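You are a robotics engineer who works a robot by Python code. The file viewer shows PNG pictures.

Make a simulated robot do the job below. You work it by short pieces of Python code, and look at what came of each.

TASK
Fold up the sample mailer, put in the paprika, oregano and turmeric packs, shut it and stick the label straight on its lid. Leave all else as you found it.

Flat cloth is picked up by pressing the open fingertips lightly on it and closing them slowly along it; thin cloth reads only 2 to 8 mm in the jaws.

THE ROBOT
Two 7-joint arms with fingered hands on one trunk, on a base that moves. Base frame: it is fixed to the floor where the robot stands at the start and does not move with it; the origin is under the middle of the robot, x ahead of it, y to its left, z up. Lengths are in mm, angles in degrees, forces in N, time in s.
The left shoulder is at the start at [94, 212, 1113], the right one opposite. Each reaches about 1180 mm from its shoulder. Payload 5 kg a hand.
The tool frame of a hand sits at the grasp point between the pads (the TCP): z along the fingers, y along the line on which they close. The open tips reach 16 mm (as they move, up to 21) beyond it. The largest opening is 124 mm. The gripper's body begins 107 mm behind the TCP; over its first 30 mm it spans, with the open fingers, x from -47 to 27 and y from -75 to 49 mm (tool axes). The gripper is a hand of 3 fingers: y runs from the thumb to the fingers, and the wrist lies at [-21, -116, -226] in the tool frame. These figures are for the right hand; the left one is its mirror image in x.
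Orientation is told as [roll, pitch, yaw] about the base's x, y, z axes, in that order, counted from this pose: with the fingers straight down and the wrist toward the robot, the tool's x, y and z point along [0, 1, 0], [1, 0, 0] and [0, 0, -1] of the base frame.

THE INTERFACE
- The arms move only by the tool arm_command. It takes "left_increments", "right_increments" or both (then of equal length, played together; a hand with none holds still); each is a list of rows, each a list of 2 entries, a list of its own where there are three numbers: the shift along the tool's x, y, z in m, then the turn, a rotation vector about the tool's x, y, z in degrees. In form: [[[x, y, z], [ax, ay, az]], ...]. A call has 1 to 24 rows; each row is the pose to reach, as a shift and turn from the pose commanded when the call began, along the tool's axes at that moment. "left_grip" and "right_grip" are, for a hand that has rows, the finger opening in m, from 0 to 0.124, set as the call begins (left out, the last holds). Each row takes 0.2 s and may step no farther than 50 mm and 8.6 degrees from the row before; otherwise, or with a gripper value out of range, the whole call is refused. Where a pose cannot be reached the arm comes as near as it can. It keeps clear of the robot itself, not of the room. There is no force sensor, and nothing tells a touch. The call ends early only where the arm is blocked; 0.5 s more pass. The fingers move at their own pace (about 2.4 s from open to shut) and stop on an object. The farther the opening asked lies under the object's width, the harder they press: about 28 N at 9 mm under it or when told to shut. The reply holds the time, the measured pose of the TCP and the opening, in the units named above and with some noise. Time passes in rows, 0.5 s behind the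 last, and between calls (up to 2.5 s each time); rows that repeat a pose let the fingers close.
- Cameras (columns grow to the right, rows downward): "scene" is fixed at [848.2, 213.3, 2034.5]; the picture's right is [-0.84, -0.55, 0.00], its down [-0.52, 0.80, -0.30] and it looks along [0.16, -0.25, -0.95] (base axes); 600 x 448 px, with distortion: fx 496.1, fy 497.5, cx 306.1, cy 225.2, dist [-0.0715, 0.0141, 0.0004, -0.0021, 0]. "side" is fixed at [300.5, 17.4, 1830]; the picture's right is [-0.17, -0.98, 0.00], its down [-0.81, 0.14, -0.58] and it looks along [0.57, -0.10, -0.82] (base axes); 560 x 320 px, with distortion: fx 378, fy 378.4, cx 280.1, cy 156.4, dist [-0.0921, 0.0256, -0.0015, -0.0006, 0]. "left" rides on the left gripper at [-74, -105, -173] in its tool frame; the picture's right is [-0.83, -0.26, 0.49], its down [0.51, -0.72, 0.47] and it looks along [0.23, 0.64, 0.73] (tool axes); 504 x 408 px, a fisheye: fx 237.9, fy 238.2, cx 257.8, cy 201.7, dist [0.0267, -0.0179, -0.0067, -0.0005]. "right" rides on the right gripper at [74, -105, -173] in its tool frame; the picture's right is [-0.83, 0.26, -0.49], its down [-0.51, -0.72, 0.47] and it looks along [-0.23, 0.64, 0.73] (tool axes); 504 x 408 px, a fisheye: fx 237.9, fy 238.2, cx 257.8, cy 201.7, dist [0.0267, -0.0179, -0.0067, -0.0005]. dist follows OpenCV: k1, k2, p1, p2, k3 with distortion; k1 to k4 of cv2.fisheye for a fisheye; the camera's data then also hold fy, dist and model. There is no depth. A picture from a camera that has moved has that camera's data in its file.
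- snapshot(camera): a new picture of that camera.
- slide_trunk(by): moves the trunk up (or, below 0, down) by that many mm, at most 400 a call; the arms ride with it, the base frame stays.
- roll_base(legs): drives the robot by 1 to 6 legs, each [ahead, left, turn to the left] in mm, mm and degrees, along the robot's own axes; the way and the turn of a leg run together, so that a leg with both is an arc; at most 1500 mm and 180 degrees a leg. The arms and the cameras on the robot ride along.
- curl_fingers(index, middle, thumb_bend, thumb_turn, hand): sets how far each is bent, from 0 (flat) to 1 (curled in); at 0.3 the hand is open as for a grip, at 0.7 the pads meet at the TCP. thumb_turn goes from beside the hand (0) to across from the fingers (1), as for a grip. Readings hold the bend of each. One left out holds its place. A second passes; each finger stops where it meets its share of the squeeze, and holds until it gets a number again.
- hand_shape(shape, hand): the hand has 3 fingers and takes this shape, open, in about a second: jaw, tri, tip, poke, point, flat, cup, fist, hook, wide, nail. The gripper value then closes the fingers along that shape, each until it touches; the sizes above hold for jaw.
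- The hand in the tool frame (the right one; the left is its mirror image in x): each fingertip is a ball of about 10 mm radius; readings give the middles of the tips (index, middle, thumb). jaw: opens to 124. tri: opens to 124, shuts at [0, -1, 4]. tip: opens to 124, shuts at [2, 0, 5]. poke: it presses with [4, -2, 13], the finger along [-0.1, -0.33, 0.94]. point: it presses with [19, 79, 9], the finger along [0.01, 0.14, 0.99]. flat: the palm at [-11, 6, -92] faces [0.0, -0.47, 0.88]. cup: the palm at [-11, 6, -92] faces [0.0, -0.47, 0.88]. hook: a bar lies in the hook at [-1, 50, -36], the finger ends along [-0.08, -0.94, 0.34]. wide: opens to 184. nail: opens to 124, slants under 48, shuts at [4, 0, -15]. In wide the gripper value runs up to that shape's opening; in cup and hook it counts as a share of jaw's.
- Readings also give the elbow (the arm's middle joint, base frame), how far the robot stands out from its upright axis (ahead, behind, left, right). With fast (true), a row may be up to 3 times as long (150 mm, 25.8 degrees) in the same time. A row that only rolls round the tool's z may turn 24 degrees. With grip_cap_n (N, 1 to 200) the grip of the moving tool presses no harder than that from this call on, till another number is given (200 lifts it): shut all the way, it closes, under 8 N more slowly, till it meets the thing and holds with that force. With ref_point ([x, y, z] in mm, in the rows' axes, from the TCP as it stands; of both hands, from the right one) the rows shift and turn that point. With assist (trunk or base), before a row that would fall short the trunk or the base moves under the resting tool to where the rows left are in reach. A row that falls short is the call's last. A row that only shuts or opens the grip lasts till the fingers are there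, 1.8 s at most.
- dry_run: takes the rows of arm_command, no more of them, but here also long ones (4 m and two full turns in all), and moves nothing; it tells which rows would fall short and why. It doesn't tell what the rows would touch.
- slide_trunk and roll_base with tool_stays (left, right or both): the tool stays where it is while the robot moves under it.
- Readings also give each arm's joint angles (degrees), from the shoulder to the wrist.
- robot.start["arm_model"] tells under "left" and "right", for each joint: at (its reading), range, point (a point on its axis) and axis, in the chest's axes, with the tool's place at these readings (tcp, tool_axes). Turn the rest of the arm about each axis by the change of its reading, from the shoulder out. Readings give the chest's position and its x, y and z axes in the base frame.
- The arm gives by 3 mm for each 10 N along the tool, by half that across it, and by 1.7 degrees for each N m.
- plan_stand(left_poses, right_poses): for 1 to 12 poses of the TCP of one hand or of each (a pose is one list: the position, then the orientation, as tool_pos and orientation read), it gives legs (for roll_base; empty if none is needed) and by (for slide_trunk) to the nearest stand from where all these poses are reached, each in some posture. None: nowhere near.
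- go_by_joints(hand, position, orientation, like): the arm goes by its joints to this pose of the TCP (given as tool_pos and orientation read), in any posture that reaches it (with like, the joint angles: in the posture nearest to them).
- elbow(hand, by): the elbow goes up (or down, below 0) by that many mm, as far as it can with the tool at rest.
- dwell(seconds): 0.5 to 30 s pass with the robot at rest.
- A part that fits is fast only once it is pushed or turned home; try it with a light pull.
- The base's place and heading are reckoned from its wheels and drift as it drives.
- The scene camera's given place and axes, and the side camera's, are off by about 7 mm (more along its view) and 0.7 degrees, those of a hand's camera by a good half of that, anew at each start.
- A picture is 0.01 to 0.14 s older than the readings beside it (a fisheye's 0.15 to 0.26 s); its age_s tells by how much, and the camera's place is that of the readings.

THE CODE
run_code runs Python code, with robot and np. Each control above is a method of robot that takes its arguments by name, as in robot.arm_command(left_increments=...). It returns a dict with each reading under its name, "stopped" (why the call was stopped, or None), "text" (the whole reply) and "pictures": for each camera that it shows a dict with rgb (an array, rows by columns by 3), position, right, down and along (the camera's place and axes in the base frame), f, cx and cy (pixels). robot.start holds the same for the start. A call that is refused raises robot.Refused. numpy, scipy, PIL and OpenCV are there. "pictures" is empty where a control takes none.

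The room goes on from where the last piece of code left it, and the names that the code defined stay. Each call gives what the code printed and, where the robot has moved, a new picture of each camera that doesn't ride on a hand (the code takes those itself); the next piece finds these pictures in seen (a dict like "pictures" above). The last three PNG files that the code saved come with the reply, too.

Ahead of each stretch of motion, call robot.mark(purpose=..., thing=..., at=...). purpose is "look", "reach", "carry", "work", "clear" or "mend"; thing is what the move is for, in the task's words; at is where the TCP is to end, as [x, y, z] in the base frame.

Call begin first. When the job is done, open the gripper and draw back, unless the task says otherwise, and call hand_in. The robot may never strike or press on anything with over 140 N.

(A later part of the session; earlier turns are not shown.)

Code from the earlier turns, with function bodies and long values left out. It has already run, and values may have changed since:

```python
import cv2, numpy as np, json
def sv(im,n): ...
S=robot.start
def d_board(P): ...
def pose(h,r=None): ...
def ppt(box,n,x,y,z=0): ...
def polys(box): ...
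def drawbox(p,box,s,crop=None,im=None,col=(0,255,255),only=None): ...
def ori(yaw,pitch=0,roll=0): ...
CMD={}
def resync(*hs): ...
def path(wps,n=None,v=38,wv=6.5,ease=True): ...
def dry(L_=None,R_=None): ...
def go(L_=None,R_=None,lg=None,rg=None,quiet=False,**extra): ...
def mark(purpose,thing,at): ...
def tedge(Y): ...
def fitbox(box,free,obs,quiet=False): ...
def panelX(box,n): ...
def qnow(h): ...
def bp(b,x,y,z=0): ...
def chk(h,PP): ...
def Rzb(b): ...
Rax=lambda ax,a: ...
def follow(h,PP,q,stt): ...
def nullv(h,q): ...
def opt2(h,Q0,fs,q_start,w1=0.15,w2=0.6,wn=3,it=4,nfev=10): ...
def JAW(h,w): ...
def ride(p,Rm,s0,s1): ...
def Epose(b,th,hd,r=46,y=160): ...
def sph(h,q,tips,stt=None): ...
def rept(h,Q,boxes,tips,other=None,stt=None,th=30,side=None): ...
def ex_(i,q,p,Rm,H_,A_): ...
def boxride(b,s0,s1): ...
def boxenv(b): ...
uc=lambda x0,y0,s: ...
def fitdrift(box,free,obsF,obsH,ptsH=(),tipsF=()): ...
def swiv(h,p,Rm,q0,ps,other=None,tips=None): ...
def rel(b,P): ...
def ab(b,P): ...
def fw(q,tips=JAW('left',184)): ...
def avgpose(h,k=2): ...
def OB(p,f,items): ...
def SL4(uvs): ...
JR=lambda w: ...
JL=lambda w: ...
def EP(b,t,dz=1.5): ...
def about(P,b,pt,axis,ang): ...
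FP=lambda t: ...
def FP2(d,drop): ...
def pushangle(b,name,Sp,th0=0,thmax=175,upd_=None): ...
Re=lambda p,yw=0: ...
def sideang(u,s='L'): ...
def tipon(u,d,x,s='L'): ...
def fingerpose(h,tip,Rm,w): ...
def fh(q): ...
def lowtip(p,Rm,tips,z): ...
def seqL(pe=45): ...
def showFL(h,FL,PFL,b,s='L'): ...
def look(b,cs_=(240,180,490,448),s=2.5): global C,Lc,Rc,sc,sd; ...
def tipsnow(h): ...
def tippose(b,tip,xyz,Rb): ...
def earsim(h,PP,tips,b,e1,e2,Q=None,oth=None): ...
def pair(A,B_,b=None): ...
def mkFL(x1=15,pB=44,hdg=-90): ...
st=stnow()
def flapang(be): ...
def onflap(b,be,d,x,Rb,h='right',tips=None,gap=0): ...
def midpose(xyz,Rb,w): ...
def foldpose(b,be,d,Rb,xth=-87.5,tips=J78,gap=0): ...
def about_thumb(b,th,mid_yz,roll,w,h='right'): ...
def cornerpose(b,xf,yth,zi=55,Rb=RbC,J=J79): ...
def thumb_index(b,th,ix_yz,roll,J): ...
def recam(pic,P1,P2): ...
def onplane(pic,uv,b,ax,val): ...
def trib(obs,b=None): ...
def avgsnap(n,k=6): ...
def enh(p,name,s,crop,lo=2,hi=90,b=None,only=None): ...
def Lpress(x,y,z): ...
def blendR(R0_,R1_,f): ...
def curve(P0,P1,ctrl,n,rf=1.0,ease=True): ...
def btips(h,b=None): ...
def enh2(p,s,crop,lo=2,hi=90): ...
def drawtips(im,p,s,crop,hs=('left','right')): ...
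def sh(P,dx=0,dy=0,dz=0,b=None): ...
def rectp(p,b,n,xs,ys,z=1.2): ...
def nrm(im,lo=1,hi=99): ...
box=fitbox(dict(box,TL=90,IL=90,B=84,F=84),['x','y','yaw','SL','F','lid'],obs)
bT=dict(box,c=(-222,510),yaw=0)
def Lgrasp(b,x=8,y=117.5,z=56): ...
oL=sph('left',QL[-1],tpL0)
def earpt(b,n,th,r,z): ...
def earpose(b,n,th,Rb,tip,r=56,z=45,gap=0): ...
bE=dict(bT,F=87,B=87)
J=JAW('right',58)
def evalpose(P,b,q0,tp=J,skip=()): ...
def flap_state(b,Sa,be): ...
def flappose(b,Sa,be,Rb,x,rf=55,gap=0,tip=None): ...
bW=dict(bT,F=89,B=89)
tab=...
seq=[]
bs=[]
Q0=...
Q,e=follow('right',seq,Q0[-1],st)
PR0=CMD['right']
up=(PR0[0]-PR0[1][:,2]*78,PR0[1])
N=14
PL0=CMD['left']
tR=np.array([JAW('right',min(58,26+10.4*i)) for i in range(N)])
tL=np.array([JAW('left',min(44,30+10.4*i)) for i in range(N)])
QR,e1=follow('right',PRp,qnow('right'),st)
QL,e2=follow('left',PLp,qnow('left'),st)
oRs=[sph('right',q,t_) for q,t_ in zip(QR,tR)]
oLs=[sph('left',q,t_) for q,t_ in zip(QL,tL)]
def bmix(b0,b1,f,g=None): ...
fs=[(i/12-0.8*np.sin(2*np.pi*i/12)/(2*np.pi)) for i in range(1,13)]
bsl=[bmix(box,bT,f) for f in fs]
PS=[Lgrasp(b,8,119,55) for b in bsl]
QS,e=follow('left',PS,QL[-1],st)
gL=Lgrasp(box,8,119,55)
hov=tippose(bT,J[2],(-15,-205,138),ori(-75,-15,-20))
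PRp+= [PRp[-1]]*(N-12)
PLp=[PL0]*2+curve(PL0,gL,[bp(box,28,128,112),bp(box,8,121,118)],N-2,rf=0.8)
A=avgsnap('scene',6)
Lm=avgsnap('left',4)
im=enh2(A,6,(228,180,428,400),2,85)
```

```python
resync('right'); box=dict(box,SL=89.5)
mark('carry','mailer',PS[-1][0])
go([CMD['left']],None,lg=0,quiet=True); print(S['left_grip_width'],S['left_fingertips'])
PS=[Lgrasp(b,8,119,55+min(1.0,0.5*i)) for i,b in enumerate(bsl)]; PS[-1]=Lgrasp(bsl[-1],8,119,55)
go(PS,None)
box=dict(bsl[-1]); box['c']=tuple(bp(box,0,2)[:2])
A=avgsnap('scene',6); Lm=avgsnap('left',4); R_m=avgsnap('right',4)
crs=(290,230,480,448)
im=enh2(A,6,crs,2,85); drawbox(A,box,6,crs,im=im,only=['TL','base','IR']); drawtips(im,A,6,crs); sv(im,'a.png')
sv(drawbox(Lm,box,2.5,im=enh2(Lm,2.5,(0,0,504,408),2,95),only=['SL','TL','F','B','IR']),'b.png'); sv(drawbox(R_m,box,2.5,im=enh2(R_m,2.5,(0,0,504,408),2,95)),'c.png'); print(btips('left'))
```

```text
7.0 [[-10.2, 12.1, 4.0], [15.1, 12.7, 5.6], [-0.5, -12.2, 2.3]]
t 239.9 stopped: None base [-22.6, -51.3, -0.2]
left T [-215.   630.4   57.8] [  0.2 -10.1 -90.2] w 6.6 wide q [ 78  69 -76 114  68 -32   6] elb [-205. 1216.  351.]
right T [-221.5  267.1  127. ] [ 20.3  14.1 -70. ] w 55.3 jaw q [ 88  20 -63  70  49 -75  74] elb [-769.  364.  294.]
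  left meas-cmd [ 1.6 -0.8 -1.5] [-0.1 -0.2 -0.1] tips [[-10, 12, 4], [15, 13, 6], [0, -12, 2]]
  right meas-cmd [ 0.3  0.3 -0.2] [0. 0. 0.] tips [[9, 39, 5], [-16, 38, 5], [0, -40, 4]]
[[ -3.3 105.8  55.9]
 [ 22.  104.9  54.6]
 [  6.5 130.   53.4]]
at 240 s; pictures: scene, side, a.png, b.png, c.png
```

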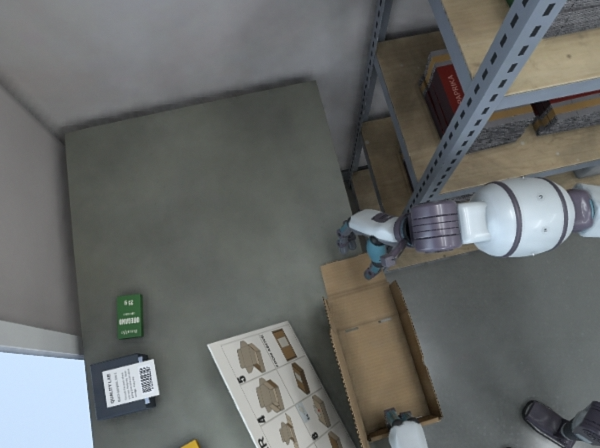

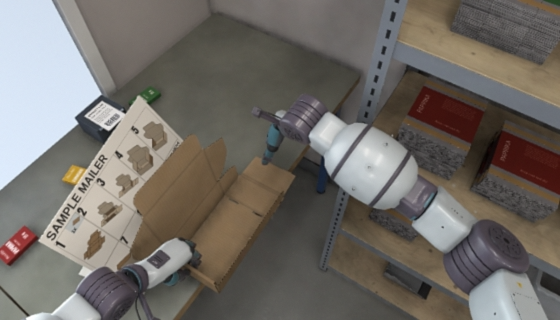

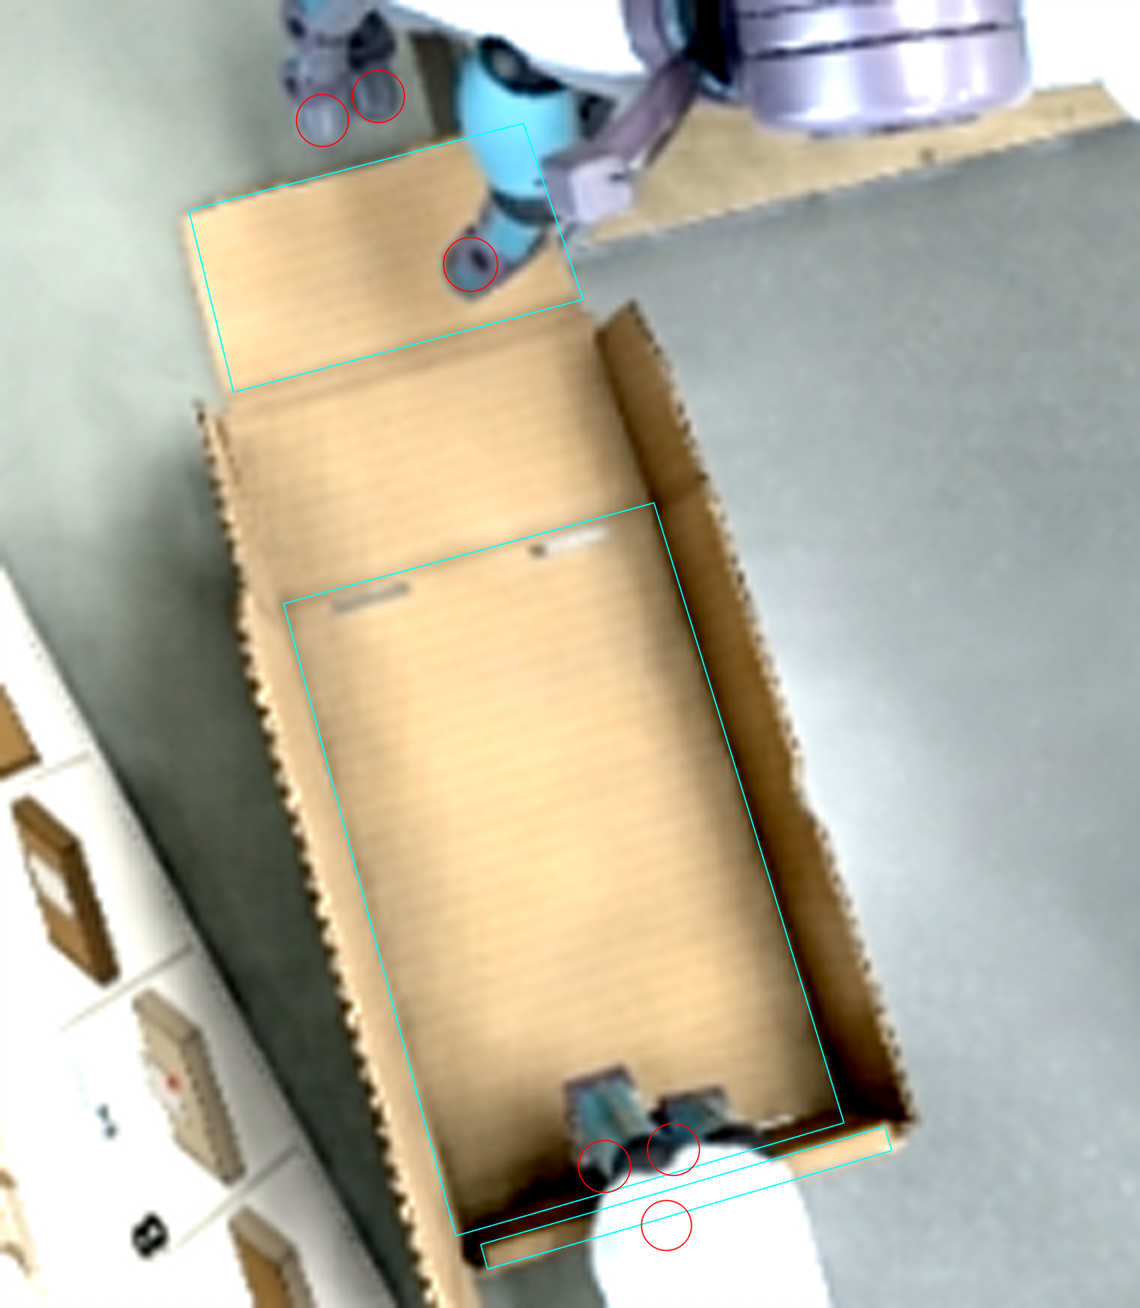

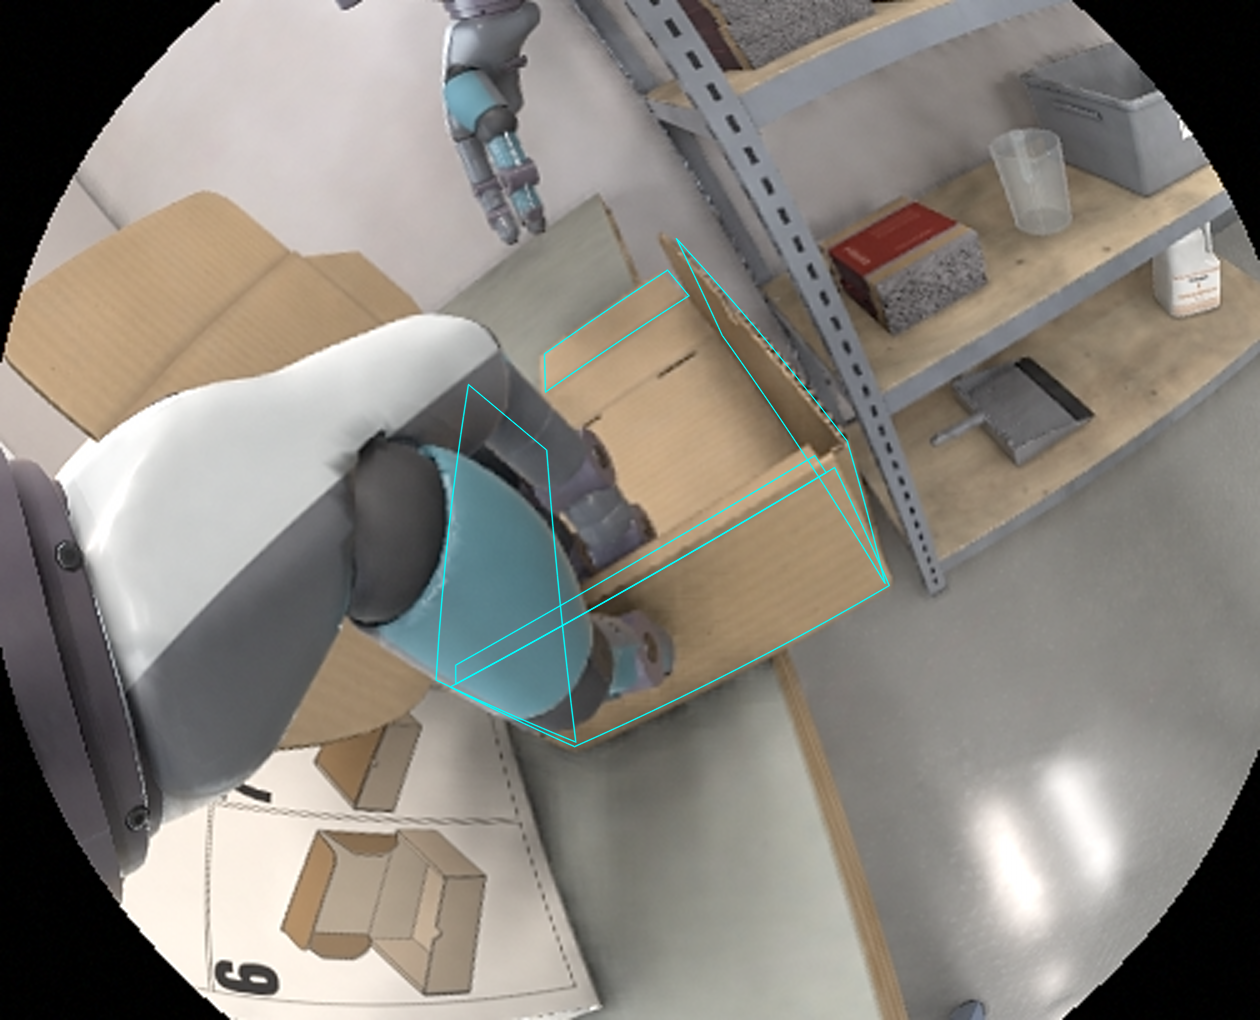

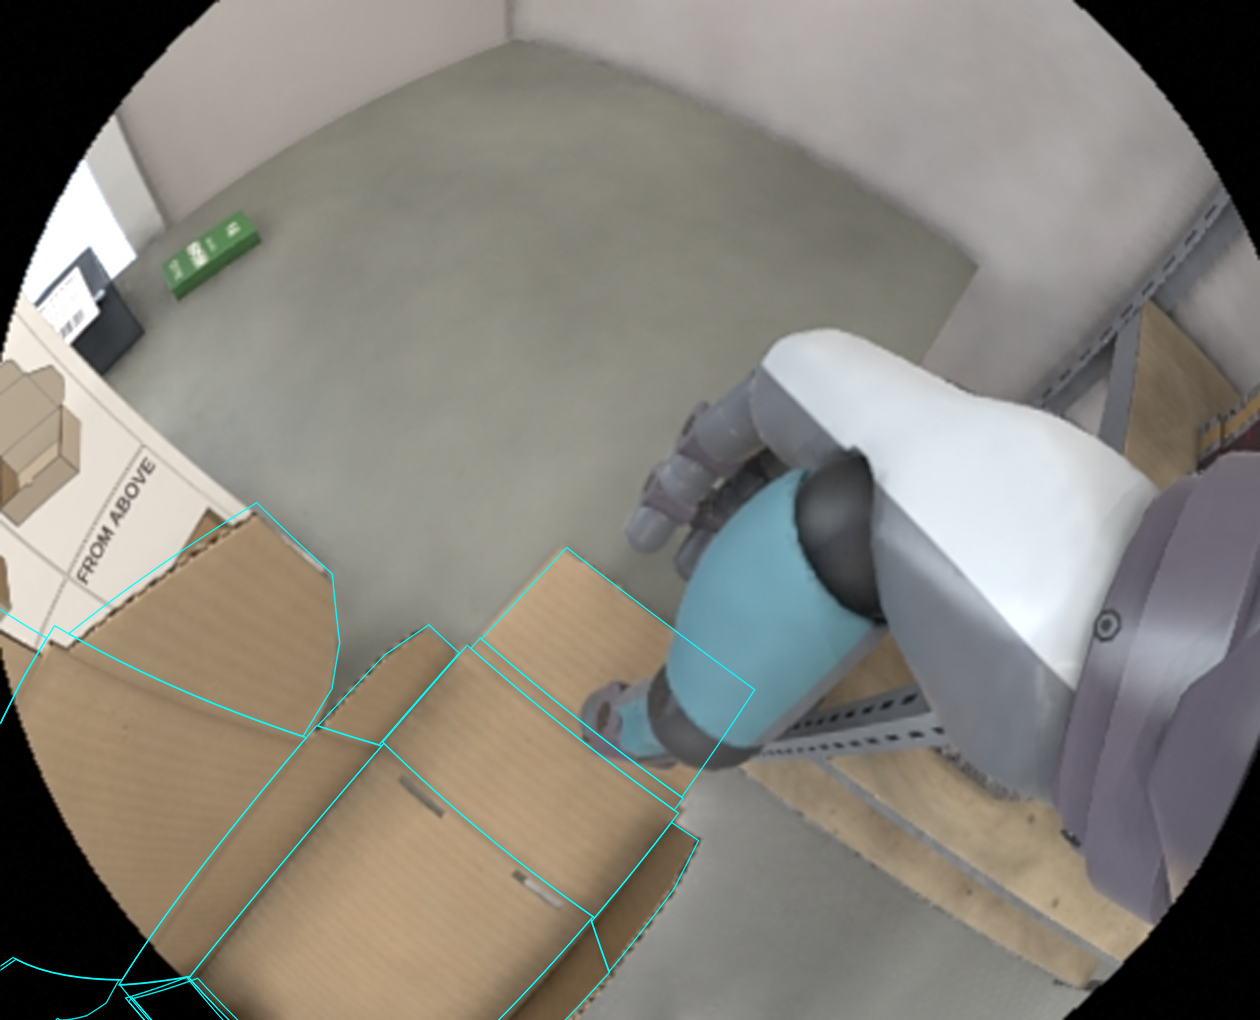

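```python
obs=OB(A,uc(290,230,6),[('IR',(71.5,-281,1),(183,211)),('base',(-56.5,-114.5,1),(606,533)),('base',(-24.5,-114.5,1),(531,552)),('base',(24.5,-114.5,1),(410,587)),('base',(56.5,-114.5,1),(332,608)),('eFR',(-135,-190,0),(635,302)),('F',(-154,119,0),(915,1120))])
obs+=OB(R_m,uc(0,0,2.5),[('IR',(71.5,-281,1),(563,546)),('base',(-56.5,-114.5,1),(560,904)),('base',(-24.5,-114.5,1),(514,873)),('base',(24.5,-114.5,1),(443,814)),('base',(56.5,-114.5,1),(401,777)),('eFR',(-135,-190,0),(700,838)),('eBR',(135,-190,0),(429,627)),('B',(154,-118,0),(318,728)),('dR',(272,-178,0),(252,513)),('lid',(302,-110,0),(66,645))])
box=fitbox(box,['x','y','yaw','F','B','lid','dR','eFR','eBR'],obs)
J=np.array([[9,39,5],[-16,38.5,5],[0,-40,4.]]); oL=sph('left',qnow('left'),JAW('left',6))
Ea=ori(-75,-15,-25); Eb=ori(-78,-16,-18)
def sweep(b,n,ths,R0_,R1_,r=56,z=56):
    return [earpose(b,n,th,blendR(R0_,R1_,min(max(th,0)/130,1)),J[2],r=r,z=z) for th in ths]
ths=[0,14,30,48,66,84,101,115,124,129]
SW=sweep(box,'eBR',ths,Ea,Eb)
app=path([CMD['right'],tippose(box,J[2],(62,-218,92),blendR(ori(-75,-15,-20),Ea,.7)),tippose(box,J[2],(102,-203,62),Ea),tippose(box,J[2],(105,-180,56),Ea)],n=8,ease=False)
PP=app+SW; bs=[box]*8+[dict(box,eBR=th) for th in ths]
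Q,e=follow('right',PP,qnow('right'),st); rept('right',Q,bs,J,other=oL,th=18); print(e,chk('right',PP)); dry(None,PP)
```

```text
{'c': (-224.6, 512.4), 'yaw': 0.7, 'B': 84.6, 'lid': -1.0, 'F': 86.4, 'dL': 10.3, 'eBL': 90.0, 'eFL': 90.0, 'z': 1.0, 'SL': 87.1, 'TL': 90.0, 'IL': 90.0, 'dR': -2.2, 'eFR': -2.1, 'eBR': 0.6} res [[0.3, 0.3], [1.1, -1.1], [0.8, -0.5], [1.1, -0.7], [1.0, -0.5], [0.7, -0.7], [0.2, 0.9], [-0.2, 0.0], [-0.2, -0.2], [-0.6, -1.6], [0.1, -0.5], [-0.0, -0.8], [-0.7, 0.2], [-0.3, 0.3], [-0.6, 0.6], [1.4, -1.2], [-3.5, 0.4]]
0 [18, -251, 118] [89, 17, -63, 64, 49, -72, 72]  | 
1 [36, -254, 109] [89, 15, -63, 60, 49, -69, 71]  | 
2 [54, -255, 99] [89, 12, -63, 56, 49, -67, 69]  | 
3 [71, -256, 89] [89, 10, -62, 51, 49, -64, 68]  | 
4 [89, -254, 77] [90, 7, -62, 46, 49, -61, 66]  | 
5 [107, -248, 64] [90, 4, -62, 41, 49, -59, 65] table:34 | eBR:15#26
6 [115, -238, 55] [89, 3, -62, 40, 49, -57, 65] table:25 | eBR:13#25
7 [118, -218, 50] [88, 3, -63, 44, 48, -58, 69] table:20 | eBR:4#25 dR:15#22
8 [105, -212, 49] [87, 6, -64, 49, 47, -60, 71] table:18 | eBR:-9#25 dR:15#23
9 [91, -213, 50] [87, 8, -64, 52, 46, -62, 72] table:20 | eBR:-8#25
10 [75, -210, 51] [86, 10, -64, 56, 46, -64, 74] table:21 | eBR:-6#25
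11 [59, -202, 52] [85, 12, -65, 61, 45, -66, 76] table:22 | eBR:-4#25
12 [46, -189, 54] [85, 13, -65, 65, 44, -69, 79] table:24 | eBR:-2#25
13 [38, -173, 54] [84, 14, -66, 69, 43, -71, 81] table:24 | eBR:0#26
14 [35, -156, 54] [84, 14, -66, 71, 43, -73, 83] table:24 | eBR:0#26
15 [36, -143, 54] [84, 14, -67, 72, 42, -75, 85] table:24 | eBR:1#26
16 [39, -134, 54] [84, 13, -67, 72, 42, -76, 86] table:24 | eBR:0#26
17 [41, -130, 53] [84, 13, -67, 72, 41, -76, 86] table:24 | eBR:0#26
0.28326022652490346 (23, np.float64(1.0))
  dry: every row is in reach
at 240 s; pictures: scene, side
```

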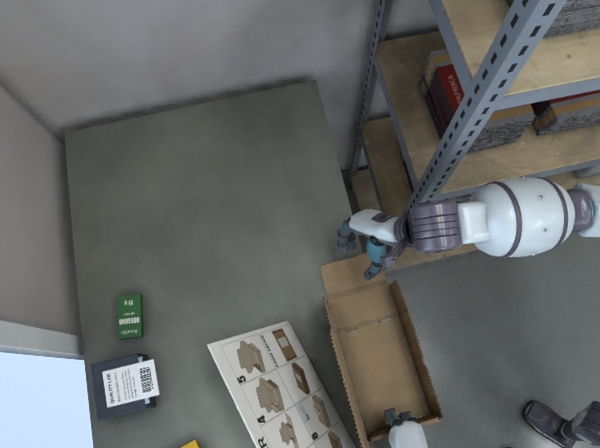

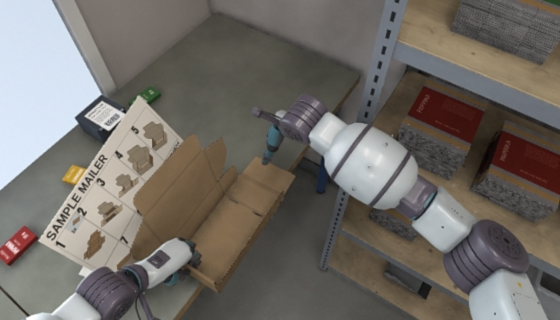

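```python
box['SL']=89.5
mark('work','fold the far back ear in',PP[-1][0])
go(None,PP)
def look2(b,only=None,crs=(290,230,480,448),k=4,rc=(0,0,504,408),rs=2.5):
    global A,Lm,R_m
    A=avgsnap('scene',k+2); Lm=avgsnap('left',k); R_m=avgsnap('right',k)
    im=enh2(A,6,crs,2,85)
    if b: drawbox(A,b,6,crs,im=im,only=only)
    sv(im,'a.png')
    for p,nm,c_,s_ in ((Lm,'b.png',(180,40,400,260),5),(R_m,'c.png',rc,rs)):
        im=enh2(p,s_,c_,2,95)
        if b: drawbox(p,b,s_,c_,im=im,only=only)
        sv(im,nm)
look2(dict(box,eBR=129),['eBR','eFR','B','F','SR'],crs=(300,235,440,375),rc=(100,170,340,400),rs=5)
```

```text
t 244.0 stopped: None base [-22.6, -51.3, -0.2]
left T [-215.2  630.3   57.9] [  0.1 -10.  -90.2] w 6.6 wide q [ 78  69 -76 114  68 -33   6] elb [-205. 1216.  351.]
right T [-183.8  382.    55.3] [ 18.9  15.  -71.9] w 59.9 jaw q [ 84  13 -67  73  41 -76  86] elb [-732.  405.  252.]
  left meas-cmd [ 1.5 -0.9 -1.4] [-0.  -0.1 -0.1] tips [[-8, 13, 4], [16, 10, 4], [0, -13, 3]]
  right meas-cmd [-2.1 -1.2  1.8] [-0.1 -0.2  0.3] tips [[9, 39, 5], [-16, 38, 5], [-1, -42, 4]]
at 244 s; pictures: scene, side, a.png, b.png, c.png
```

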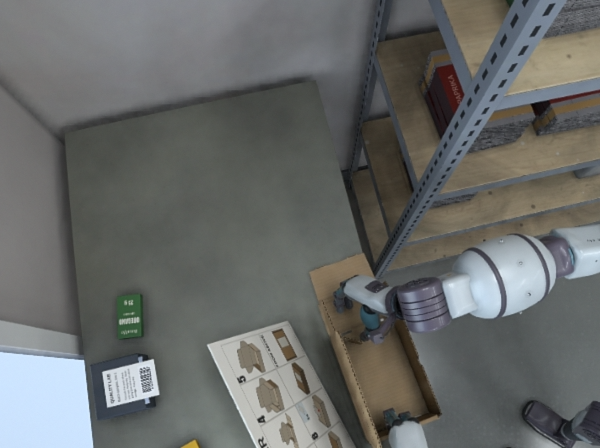

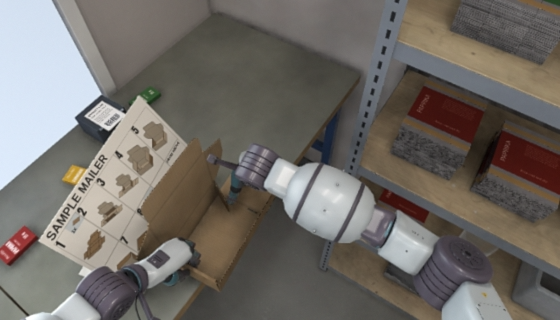

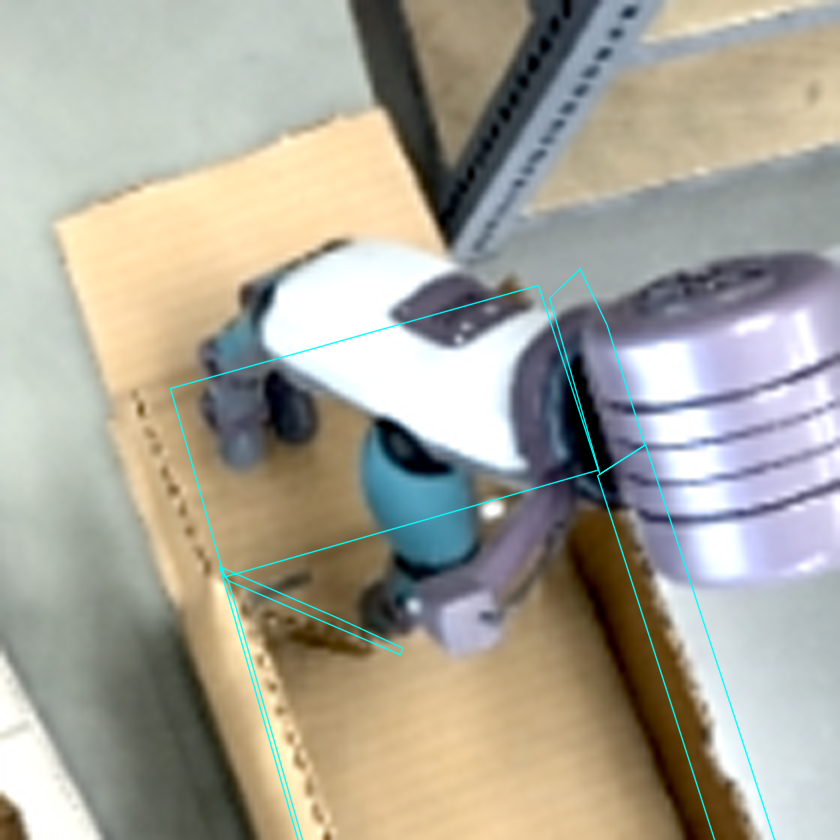

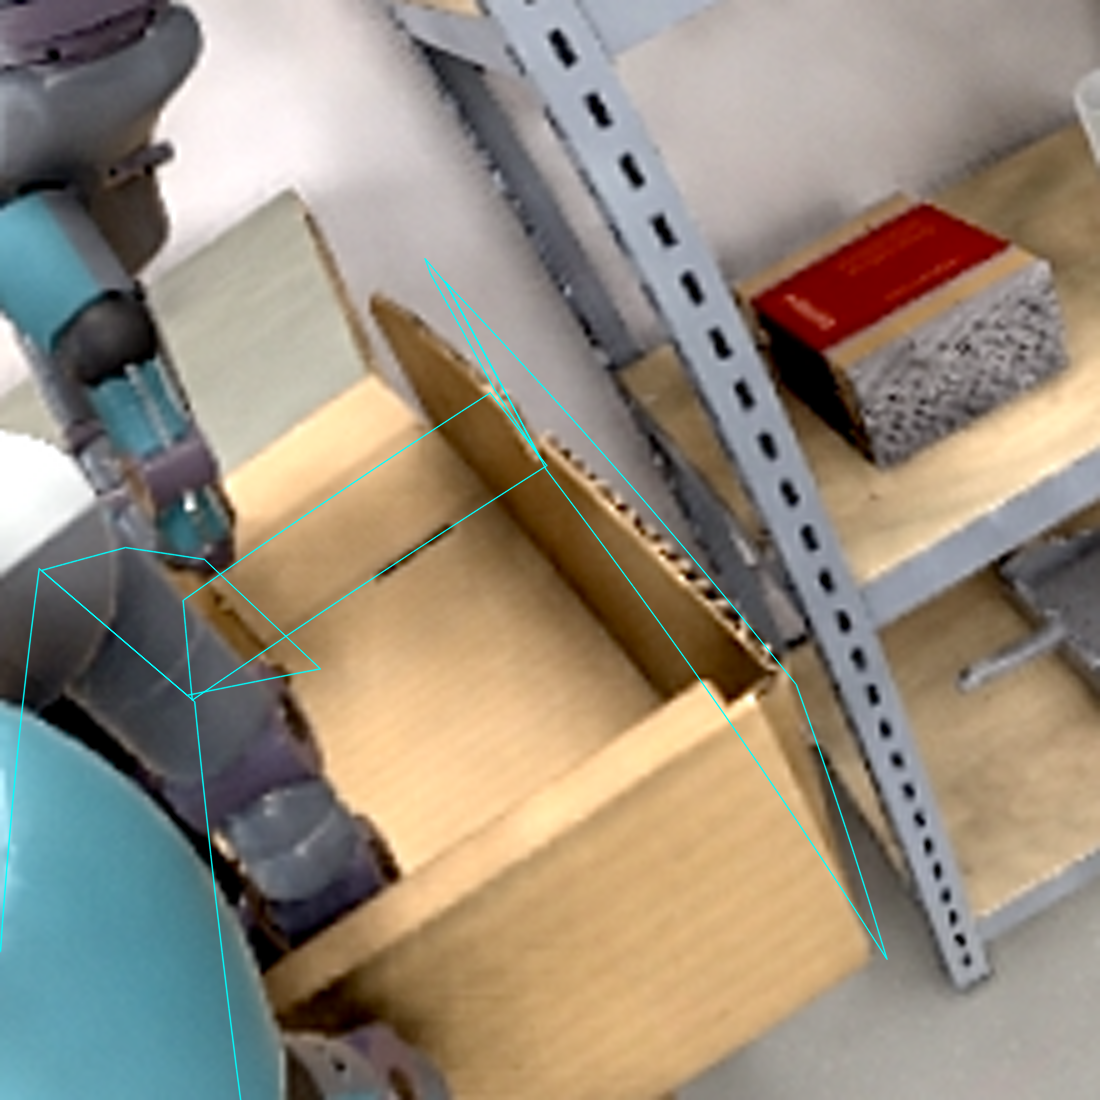

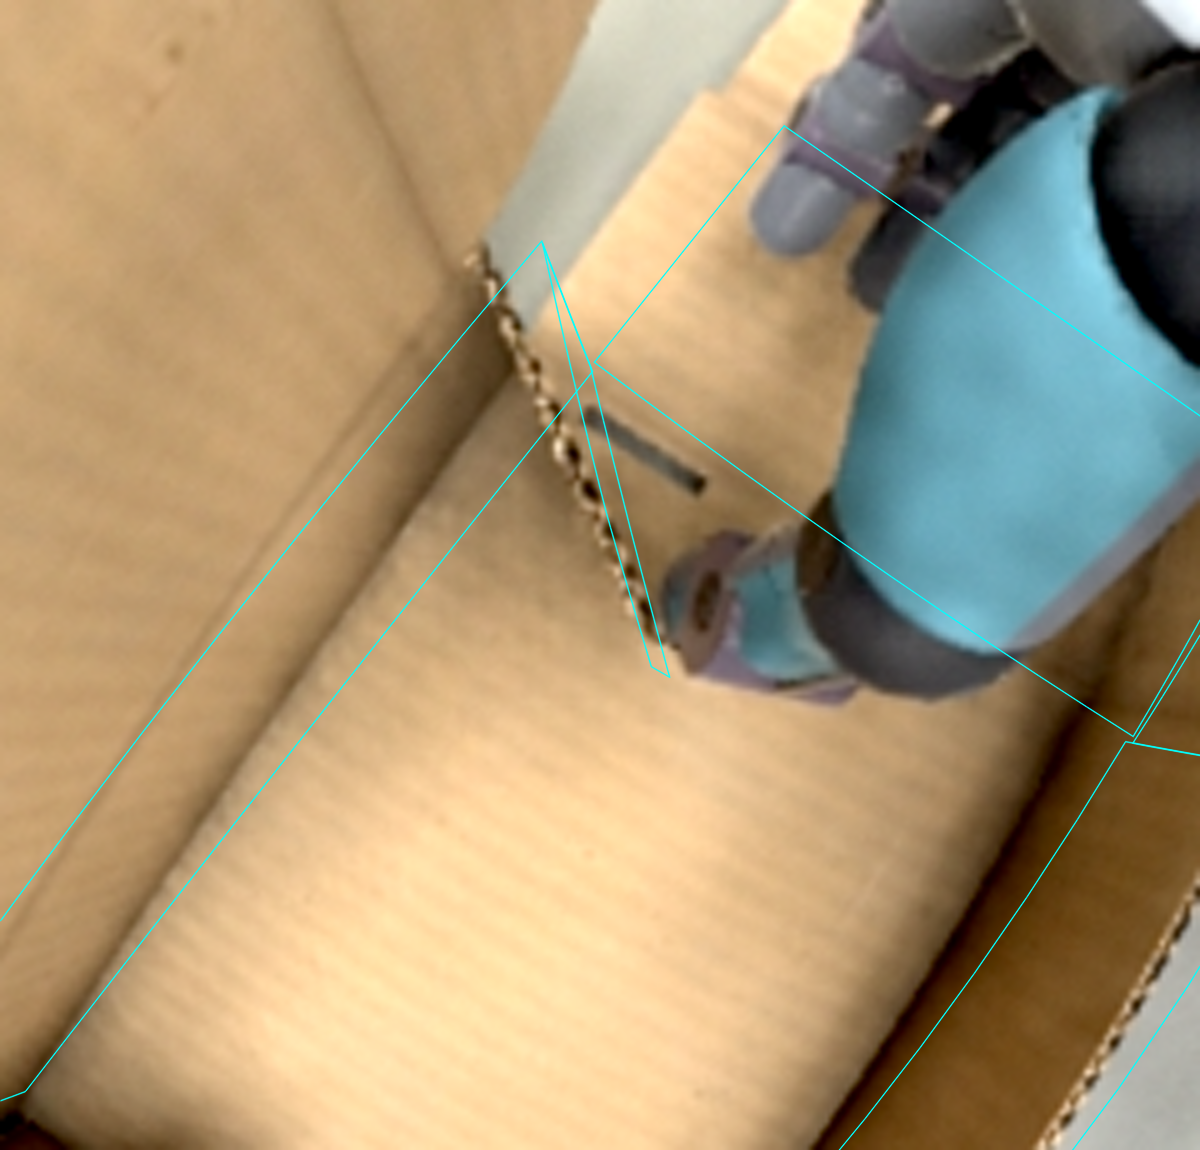

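```python
obs=OB(A,uc(300,235,6),[('IR',(71.5,-281,1),(55,222)),('IR',(-71.5,-281,1),(383,106))])
obs+=OB(R_m,uc(100,170,5),[('B',(154,-118,0),(478,255)),('base',(56.5,-114.5,1),(580,412)),('base',(24.5,-114.5,1),(703,487)),('SR',(77,-196.6,1),(700,92)),('eBR',(135,-190,0),(662,645)),('base',(75,114,1),(22,1105))])
obs+=OB(Lm,uc(180,40,5),[('base',(-77,121,-1.2),(870,960)),('base',(-56.5,-114.5,1),(452,526)),('base',(-24.5,-114.5,1),(375,578)),('eFR',(-135,-190,0),(374,298)),('F',(-154,119,0),(785,668))])
b6=fitbox(box,['x','y','yaw','F','B','eBR'],obs)
print(btips('right',b6))
im=enh2(R_m,5,(100,170,340,400),2,95); drawbox(R_m,b6,5,(100,170,340,400),im=im,only=['eBR','B','base','SR']); drawtips(im,R_m,5,(100,170,340,400),hs=('right',)); sv(im,'c.png')
```

```text
{'c': (-216.0, 514.5), 'yaw': 5.1, 'B': 92.3, 'lid': -1.0, 'F': 86.4, 'dL': 10.3, 'eBL': 90.0, 'eFL': 90.0, 'z': 1.0, 'SL': 89.5, 'TL': 90.0, 'IL': 90.0, 'dR': -2.2, 'eFR': -2.1, 'eBR': -6.4} res [[0.8, -0.1], [1.0, -0.3], [0.5, -0.9], [-1.5, -0.4], [-2.4, -0.3], [-2.1, 0.7], [0.5, -132.2], [-0.2, -0.5], [4.1, -1.2], [0.8, -0.1], [1.3, 0.0], [0.5, 1.1], [0.3, 0.6]]
[[  38.8 -168.4   43.2]
 [  14.5 -170.9   36. ]
 [  11.3  -94.2   62.4]]
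at 244 s; pictures: c.png
```

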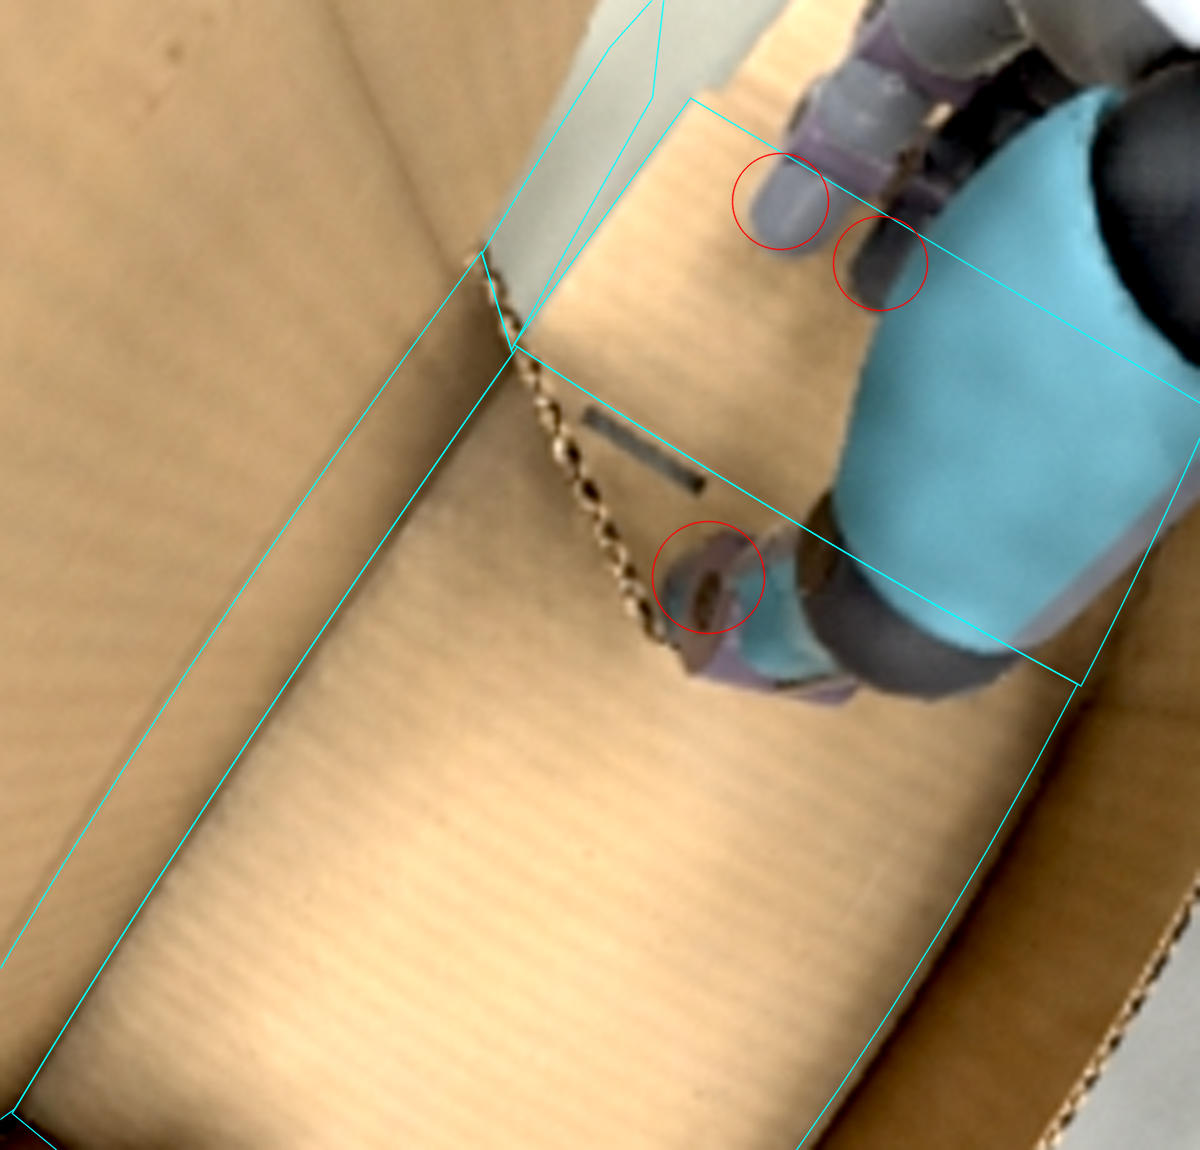

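```python
b6=fitbox(dict(b6,eBR=120),['x','y','yaw','F','B','eBR'],obs)
def yawed(b,d):
    p=bp(b,8,117); yw=b['yaw']+d; return dict(b,yaw=yw,c=tuple((p-Rax('z',yw)@np.array([8,117,0]))[:2]))
offR=pose('right')[0]-CMD['right'][0]; offR=np.array([-2,-1,1.5])
def offp(P): return (P[0]-offR,P[1])
b7=yawed(b6,0.9)
tipT=np.array([-1,-42,4.])
G=offp(earpose(b7,'eBR',131.5,Eb,tipT,r=62,z=59)); G=(G[0],CMD['right'][1]); G=offp((earpt(b7,'eBR',131.5,62,59)[0]+earpt(b7,'eBR',131.5,62,59)[1]*11.2-G[1]@tipT,G[1]))
print(G[0]-CMD['right'][0])
PP=path([CMD['right'],G],n=2,ease=False)
go(None,PP)
look2(dict(b7,eBR=131.5),['eBR','B','SR','base'],crs=(300,235,440,375),rc=(100,170,340,400),rs=5)
```

```text
{'c': (-216.0, 514.3), 'yaw': 5.0, 'B': 92.6, 'lid': -1.0, 'F': 86.3, 'dL': 10.3, 'eBL': 90.0, 'eFL': 90.0, 'z': 1.0, 'SL': 89.5, 'TL': 90.0, 'IL': 90.0, 'dR': -2.2, 'eFR': -2.1, 'eBR': 121.8} res [[0.9, -0.2], [1.2, -0.4], [1.2, -0.8], [-1.3, -0.5], [-2.1, -0.4], [-1.8, 0.6], [-0.2, -0.5], [-0.2, -0.7], [4.0, -1.3], [0.8, -0.2], [1.3, -0.1], [0.6, 1.0], [0.3, 0.5]]
[10.18493321  9.61309208 -5.73726528]
t 245.0 stopped: None base [-22.6, -51.3, -0.2]
left T [-215.   630.6   57.8] [  0. -10. -90.] w 6.3 wide q [ 78  69 -76 114  68 -33   6] elb [-205. 1216.  351.]
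right T [-174.8  392.8   47.9] [ 18.9  15.  -71.8] w 57.8 jaw q [ 84  12 -68  72  41 -76  87] elb [-719.  412.  254.]
  left meas-cmd [ 1.6 -0.7 -1.5] [-0. -0.  0.] tips [[-8, 13, 4], [16, 10, 4], [-1, -11, 3]]
  right meas-cmd [-3.3 -0.1  0.2] [-0.1 -0.2  0.4] tips [[9, 39, 5], [-16, 38, 5], [0, -40, 4]]
at 245 s; pictures: scene, side, a.png, b.png, c.png
```

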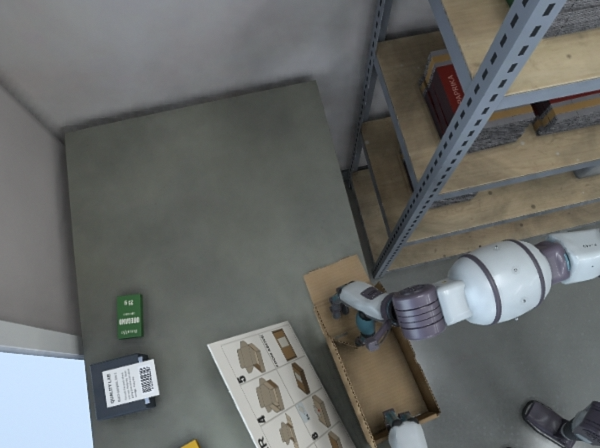

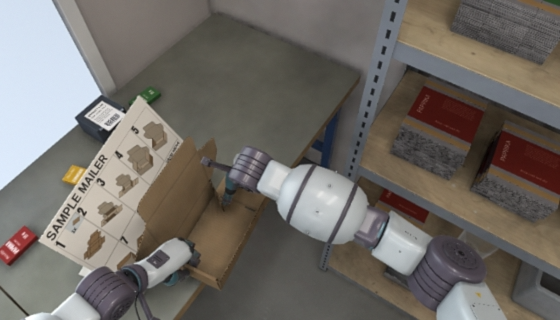

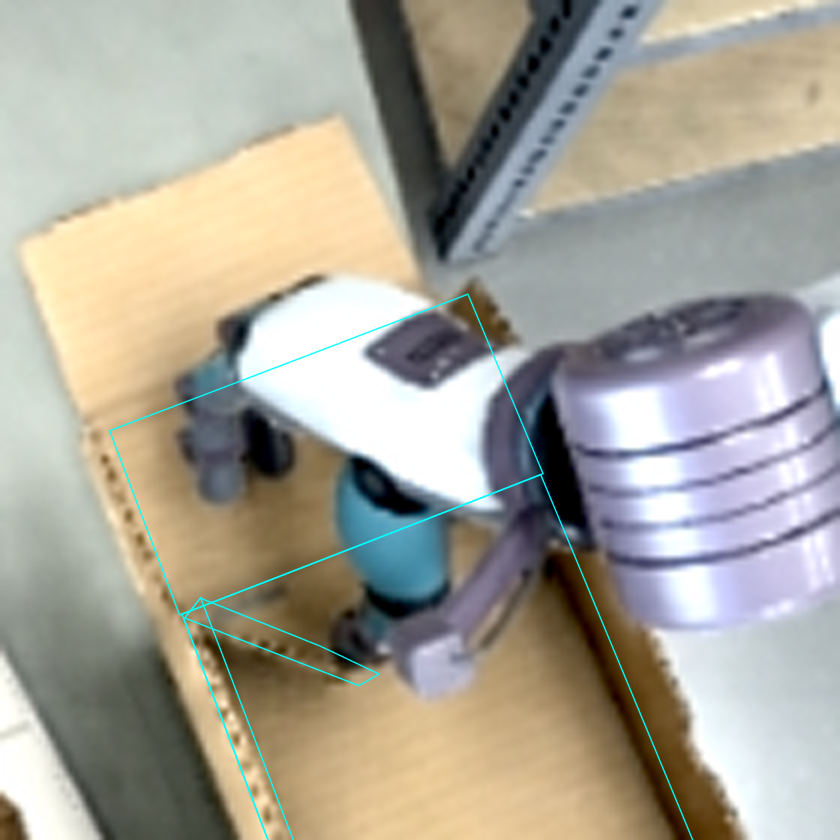

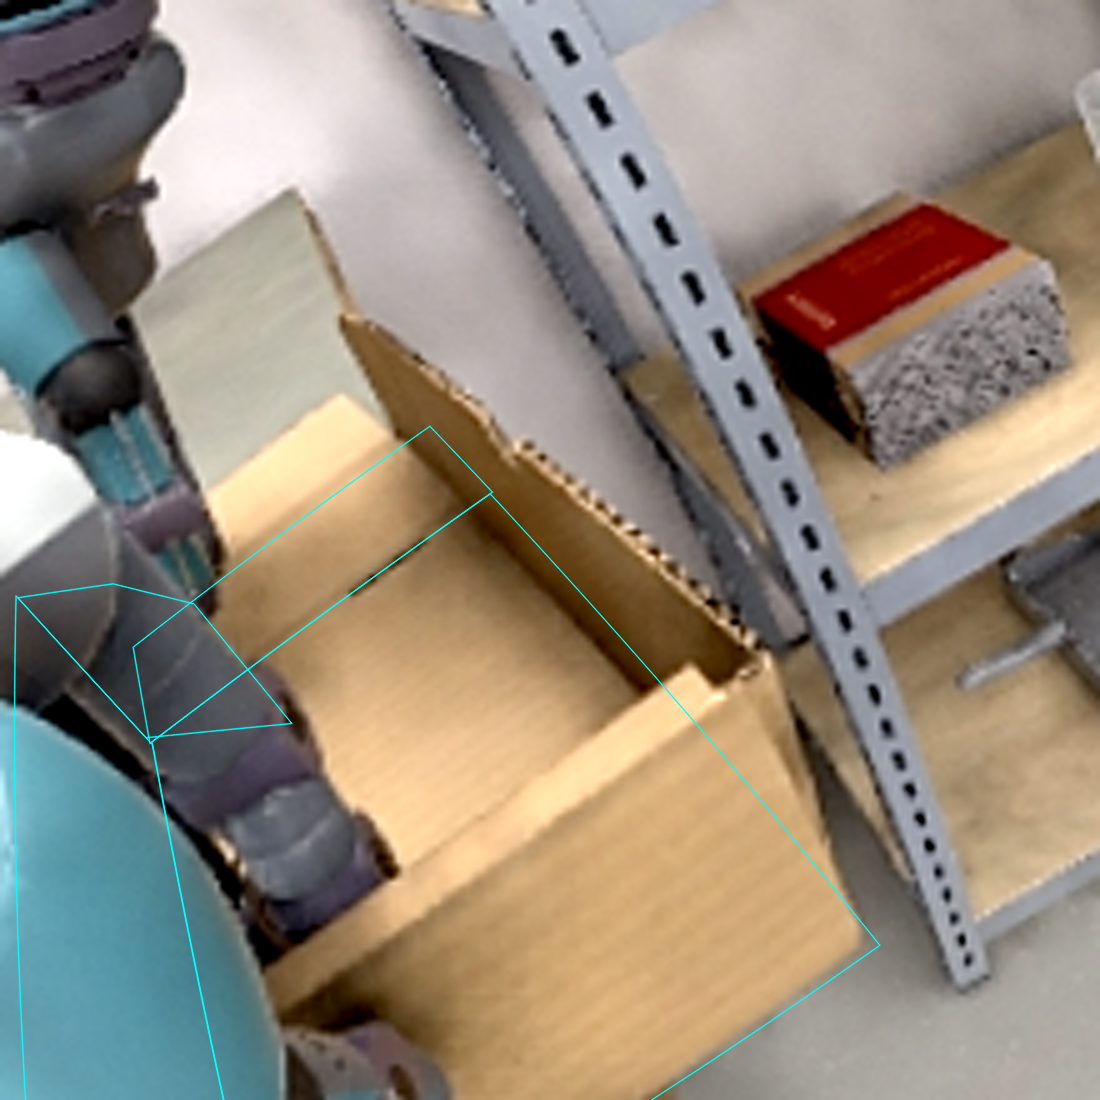

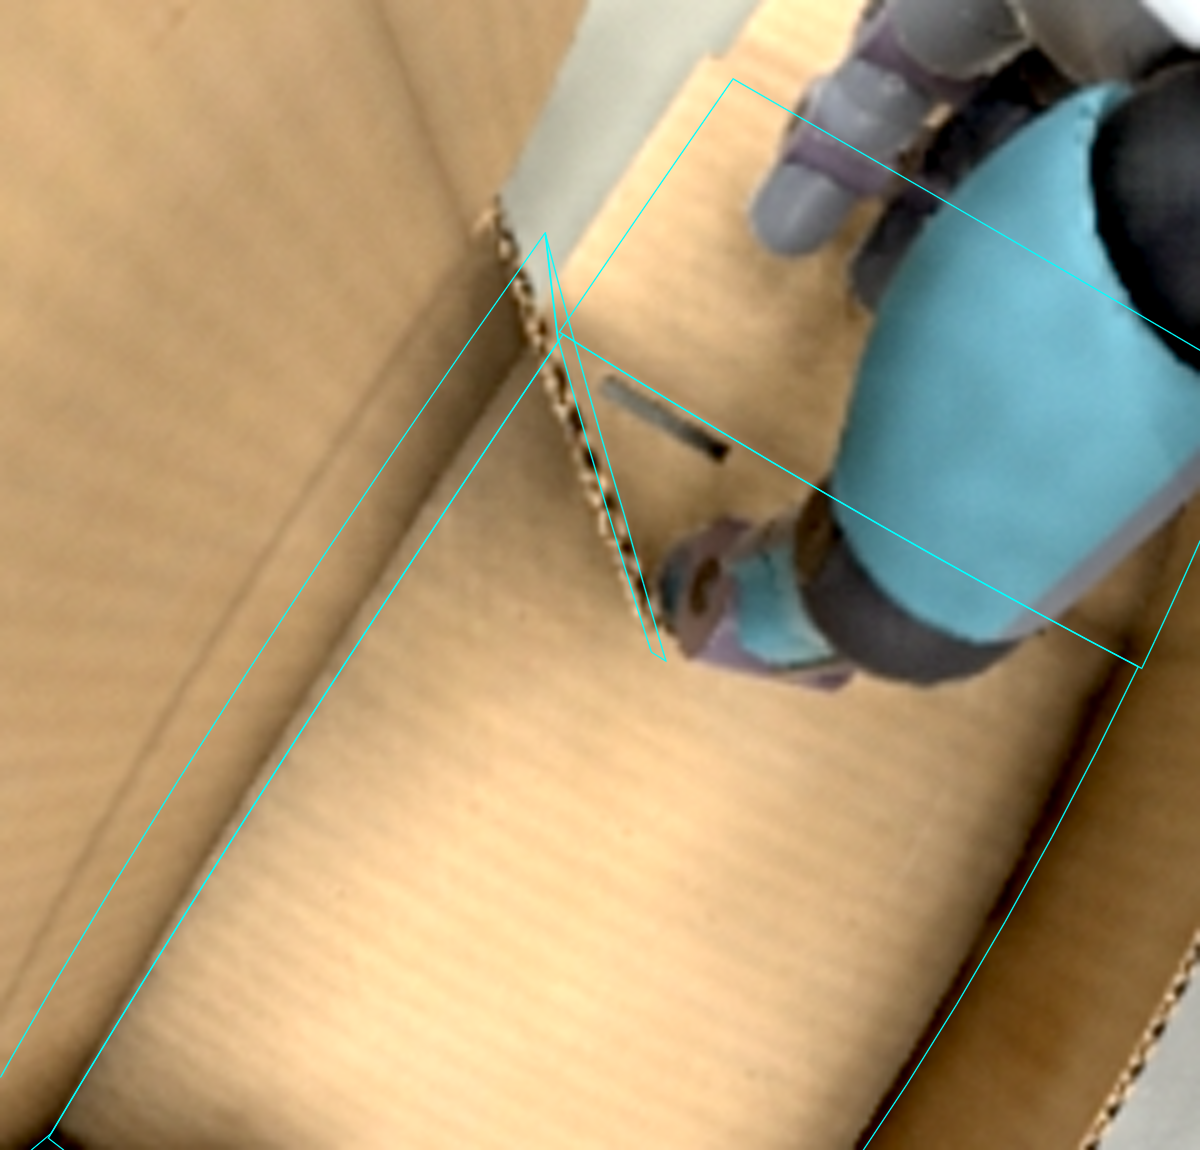

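```python
obs=OB(A,uc(300,235,6),[('IR',(71.5,-281,1),(18,243)),('IR',(-71.5,-281,1),(343,116))])
obs+=OB(R_m,uc(100,170,5),[('B',(154,-118,0),(492,208)),('base',(56.5,-114.5,1),(602,380)),('base',(24.5,-114.5,1),(726,456)),('SR',(77,-196.6,1),(702,57)),('eBR',(135,-190,0),(655,622)),('base',(75,114,1),(48,1125))])
obs+=OB(Lm,uc(180,40,5),[('base',(-77,121,-1.2),(860,942)),('base',(-56.5,-114.5,1),(425,543)),('base',(-24.5,-114.5,1),(347,597)),('eFR',(-135,-190,0),(342,318)),('F',(-154,119,0),(768,658))])
b6=fitbox(dict(b7,eBR=126),['x','y','yaw','F','B','eBR'],obs)
print(btips('right',b6)); print(btips('left',b6))
```

```text
{'c': (-209.1, 513.7), 'yaw': 7.3, 'B': 91.3, 'lid': -1.0, 'F': 85.5, 'dL': 10.3, 'eBL': 90.0, 'eFL': 90.0, 'z': 1.0, 'SL': 89.5, 'TL': 90.0, 'IL': 90.0, 'dR': -2.2, 'eFR': -2.1, 'eBR': 127.4} res [[0.3, -0.5], [0.3, -1.0], [0.4, -0.6], [-2.1, 0.1], [-2.0, -0.6], [-1.0, 0.4], [-0.0, -0.1], [0.3, -0.5], [2.2, 0.2], [0.5, -0.9], [1.5, -0.8], [0.8, 0.4], [-0.2, -0.1]]
[[  35.7 -158.5   35.8]
 [  11.4 -160.1   28.6]
 [  12.1  -85.7   54.6]]
[[ -0.6 104.2  56.1]
 [ 23.1 104.2  55.8]
 [  9.7 127.4  52.9]]
at 245 s; pictures: none, as the robot has not moved
```

```python
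P0=CMD['right']; P1=sh(P0,2.2,5,-1,b6)
bb=yawed(b6,-1.5)
def thumbat(b,xyz,Rm): return offp((bp(b,*xyz)-Rm@J[2],Rm))
offR=np.array([-2.5,-0.5,0.7])
Rm=P0[1]
PP=[P1,P1,thumbat(b6,(12,-92,54),Rm),thumbat(bb,(12,-110,55),Rm),thumbat(bb,(12,-130,57),Rm),thumbat(bb,(8,-150,60),Rm),thumbat(bb,(2,-165,64),Rm)]
print(chk('right',PP))
go(None,PP)
look2(dict(bb,eBR=88),['eBR','B','SR','base'],crs=(290,235,440,385),rc=(100,190,340,408),rs=5)
```

```text
(21, np.float64(0.0))
t 246.9 stopped: None base [-22.6, -51.3, -0.2]
left T [-215.2  630.3   57.8] [  0.   -9.9 -90.1] w 6.0 wide q [ 78  69 -76 114  68 -33   6] elb [-205. 1216.  351.]
right T [-180.7  314.3   57.5] [ 18.9  15.  -71.8] w 57.9 jaw q [ 86  13 -66  64  45 -72  79] elb [-727.  397.  272.]
  left meas-cmd [ 1.5 -0.9 -1.5] [ 0.1 -0.  -0.1] tips [[-9, 12, 5], [16, 10, 4], [-2, -12, 4]]
  right meas-cmd [-0.7  2.3  1. ] [-0.1 -0.2  0.4] tips [[9, 39, 5], [-16, 38, 5], [0, -40, 4]]
at 247 s; pictures: scene, side, a.png, b.png, c.png
```

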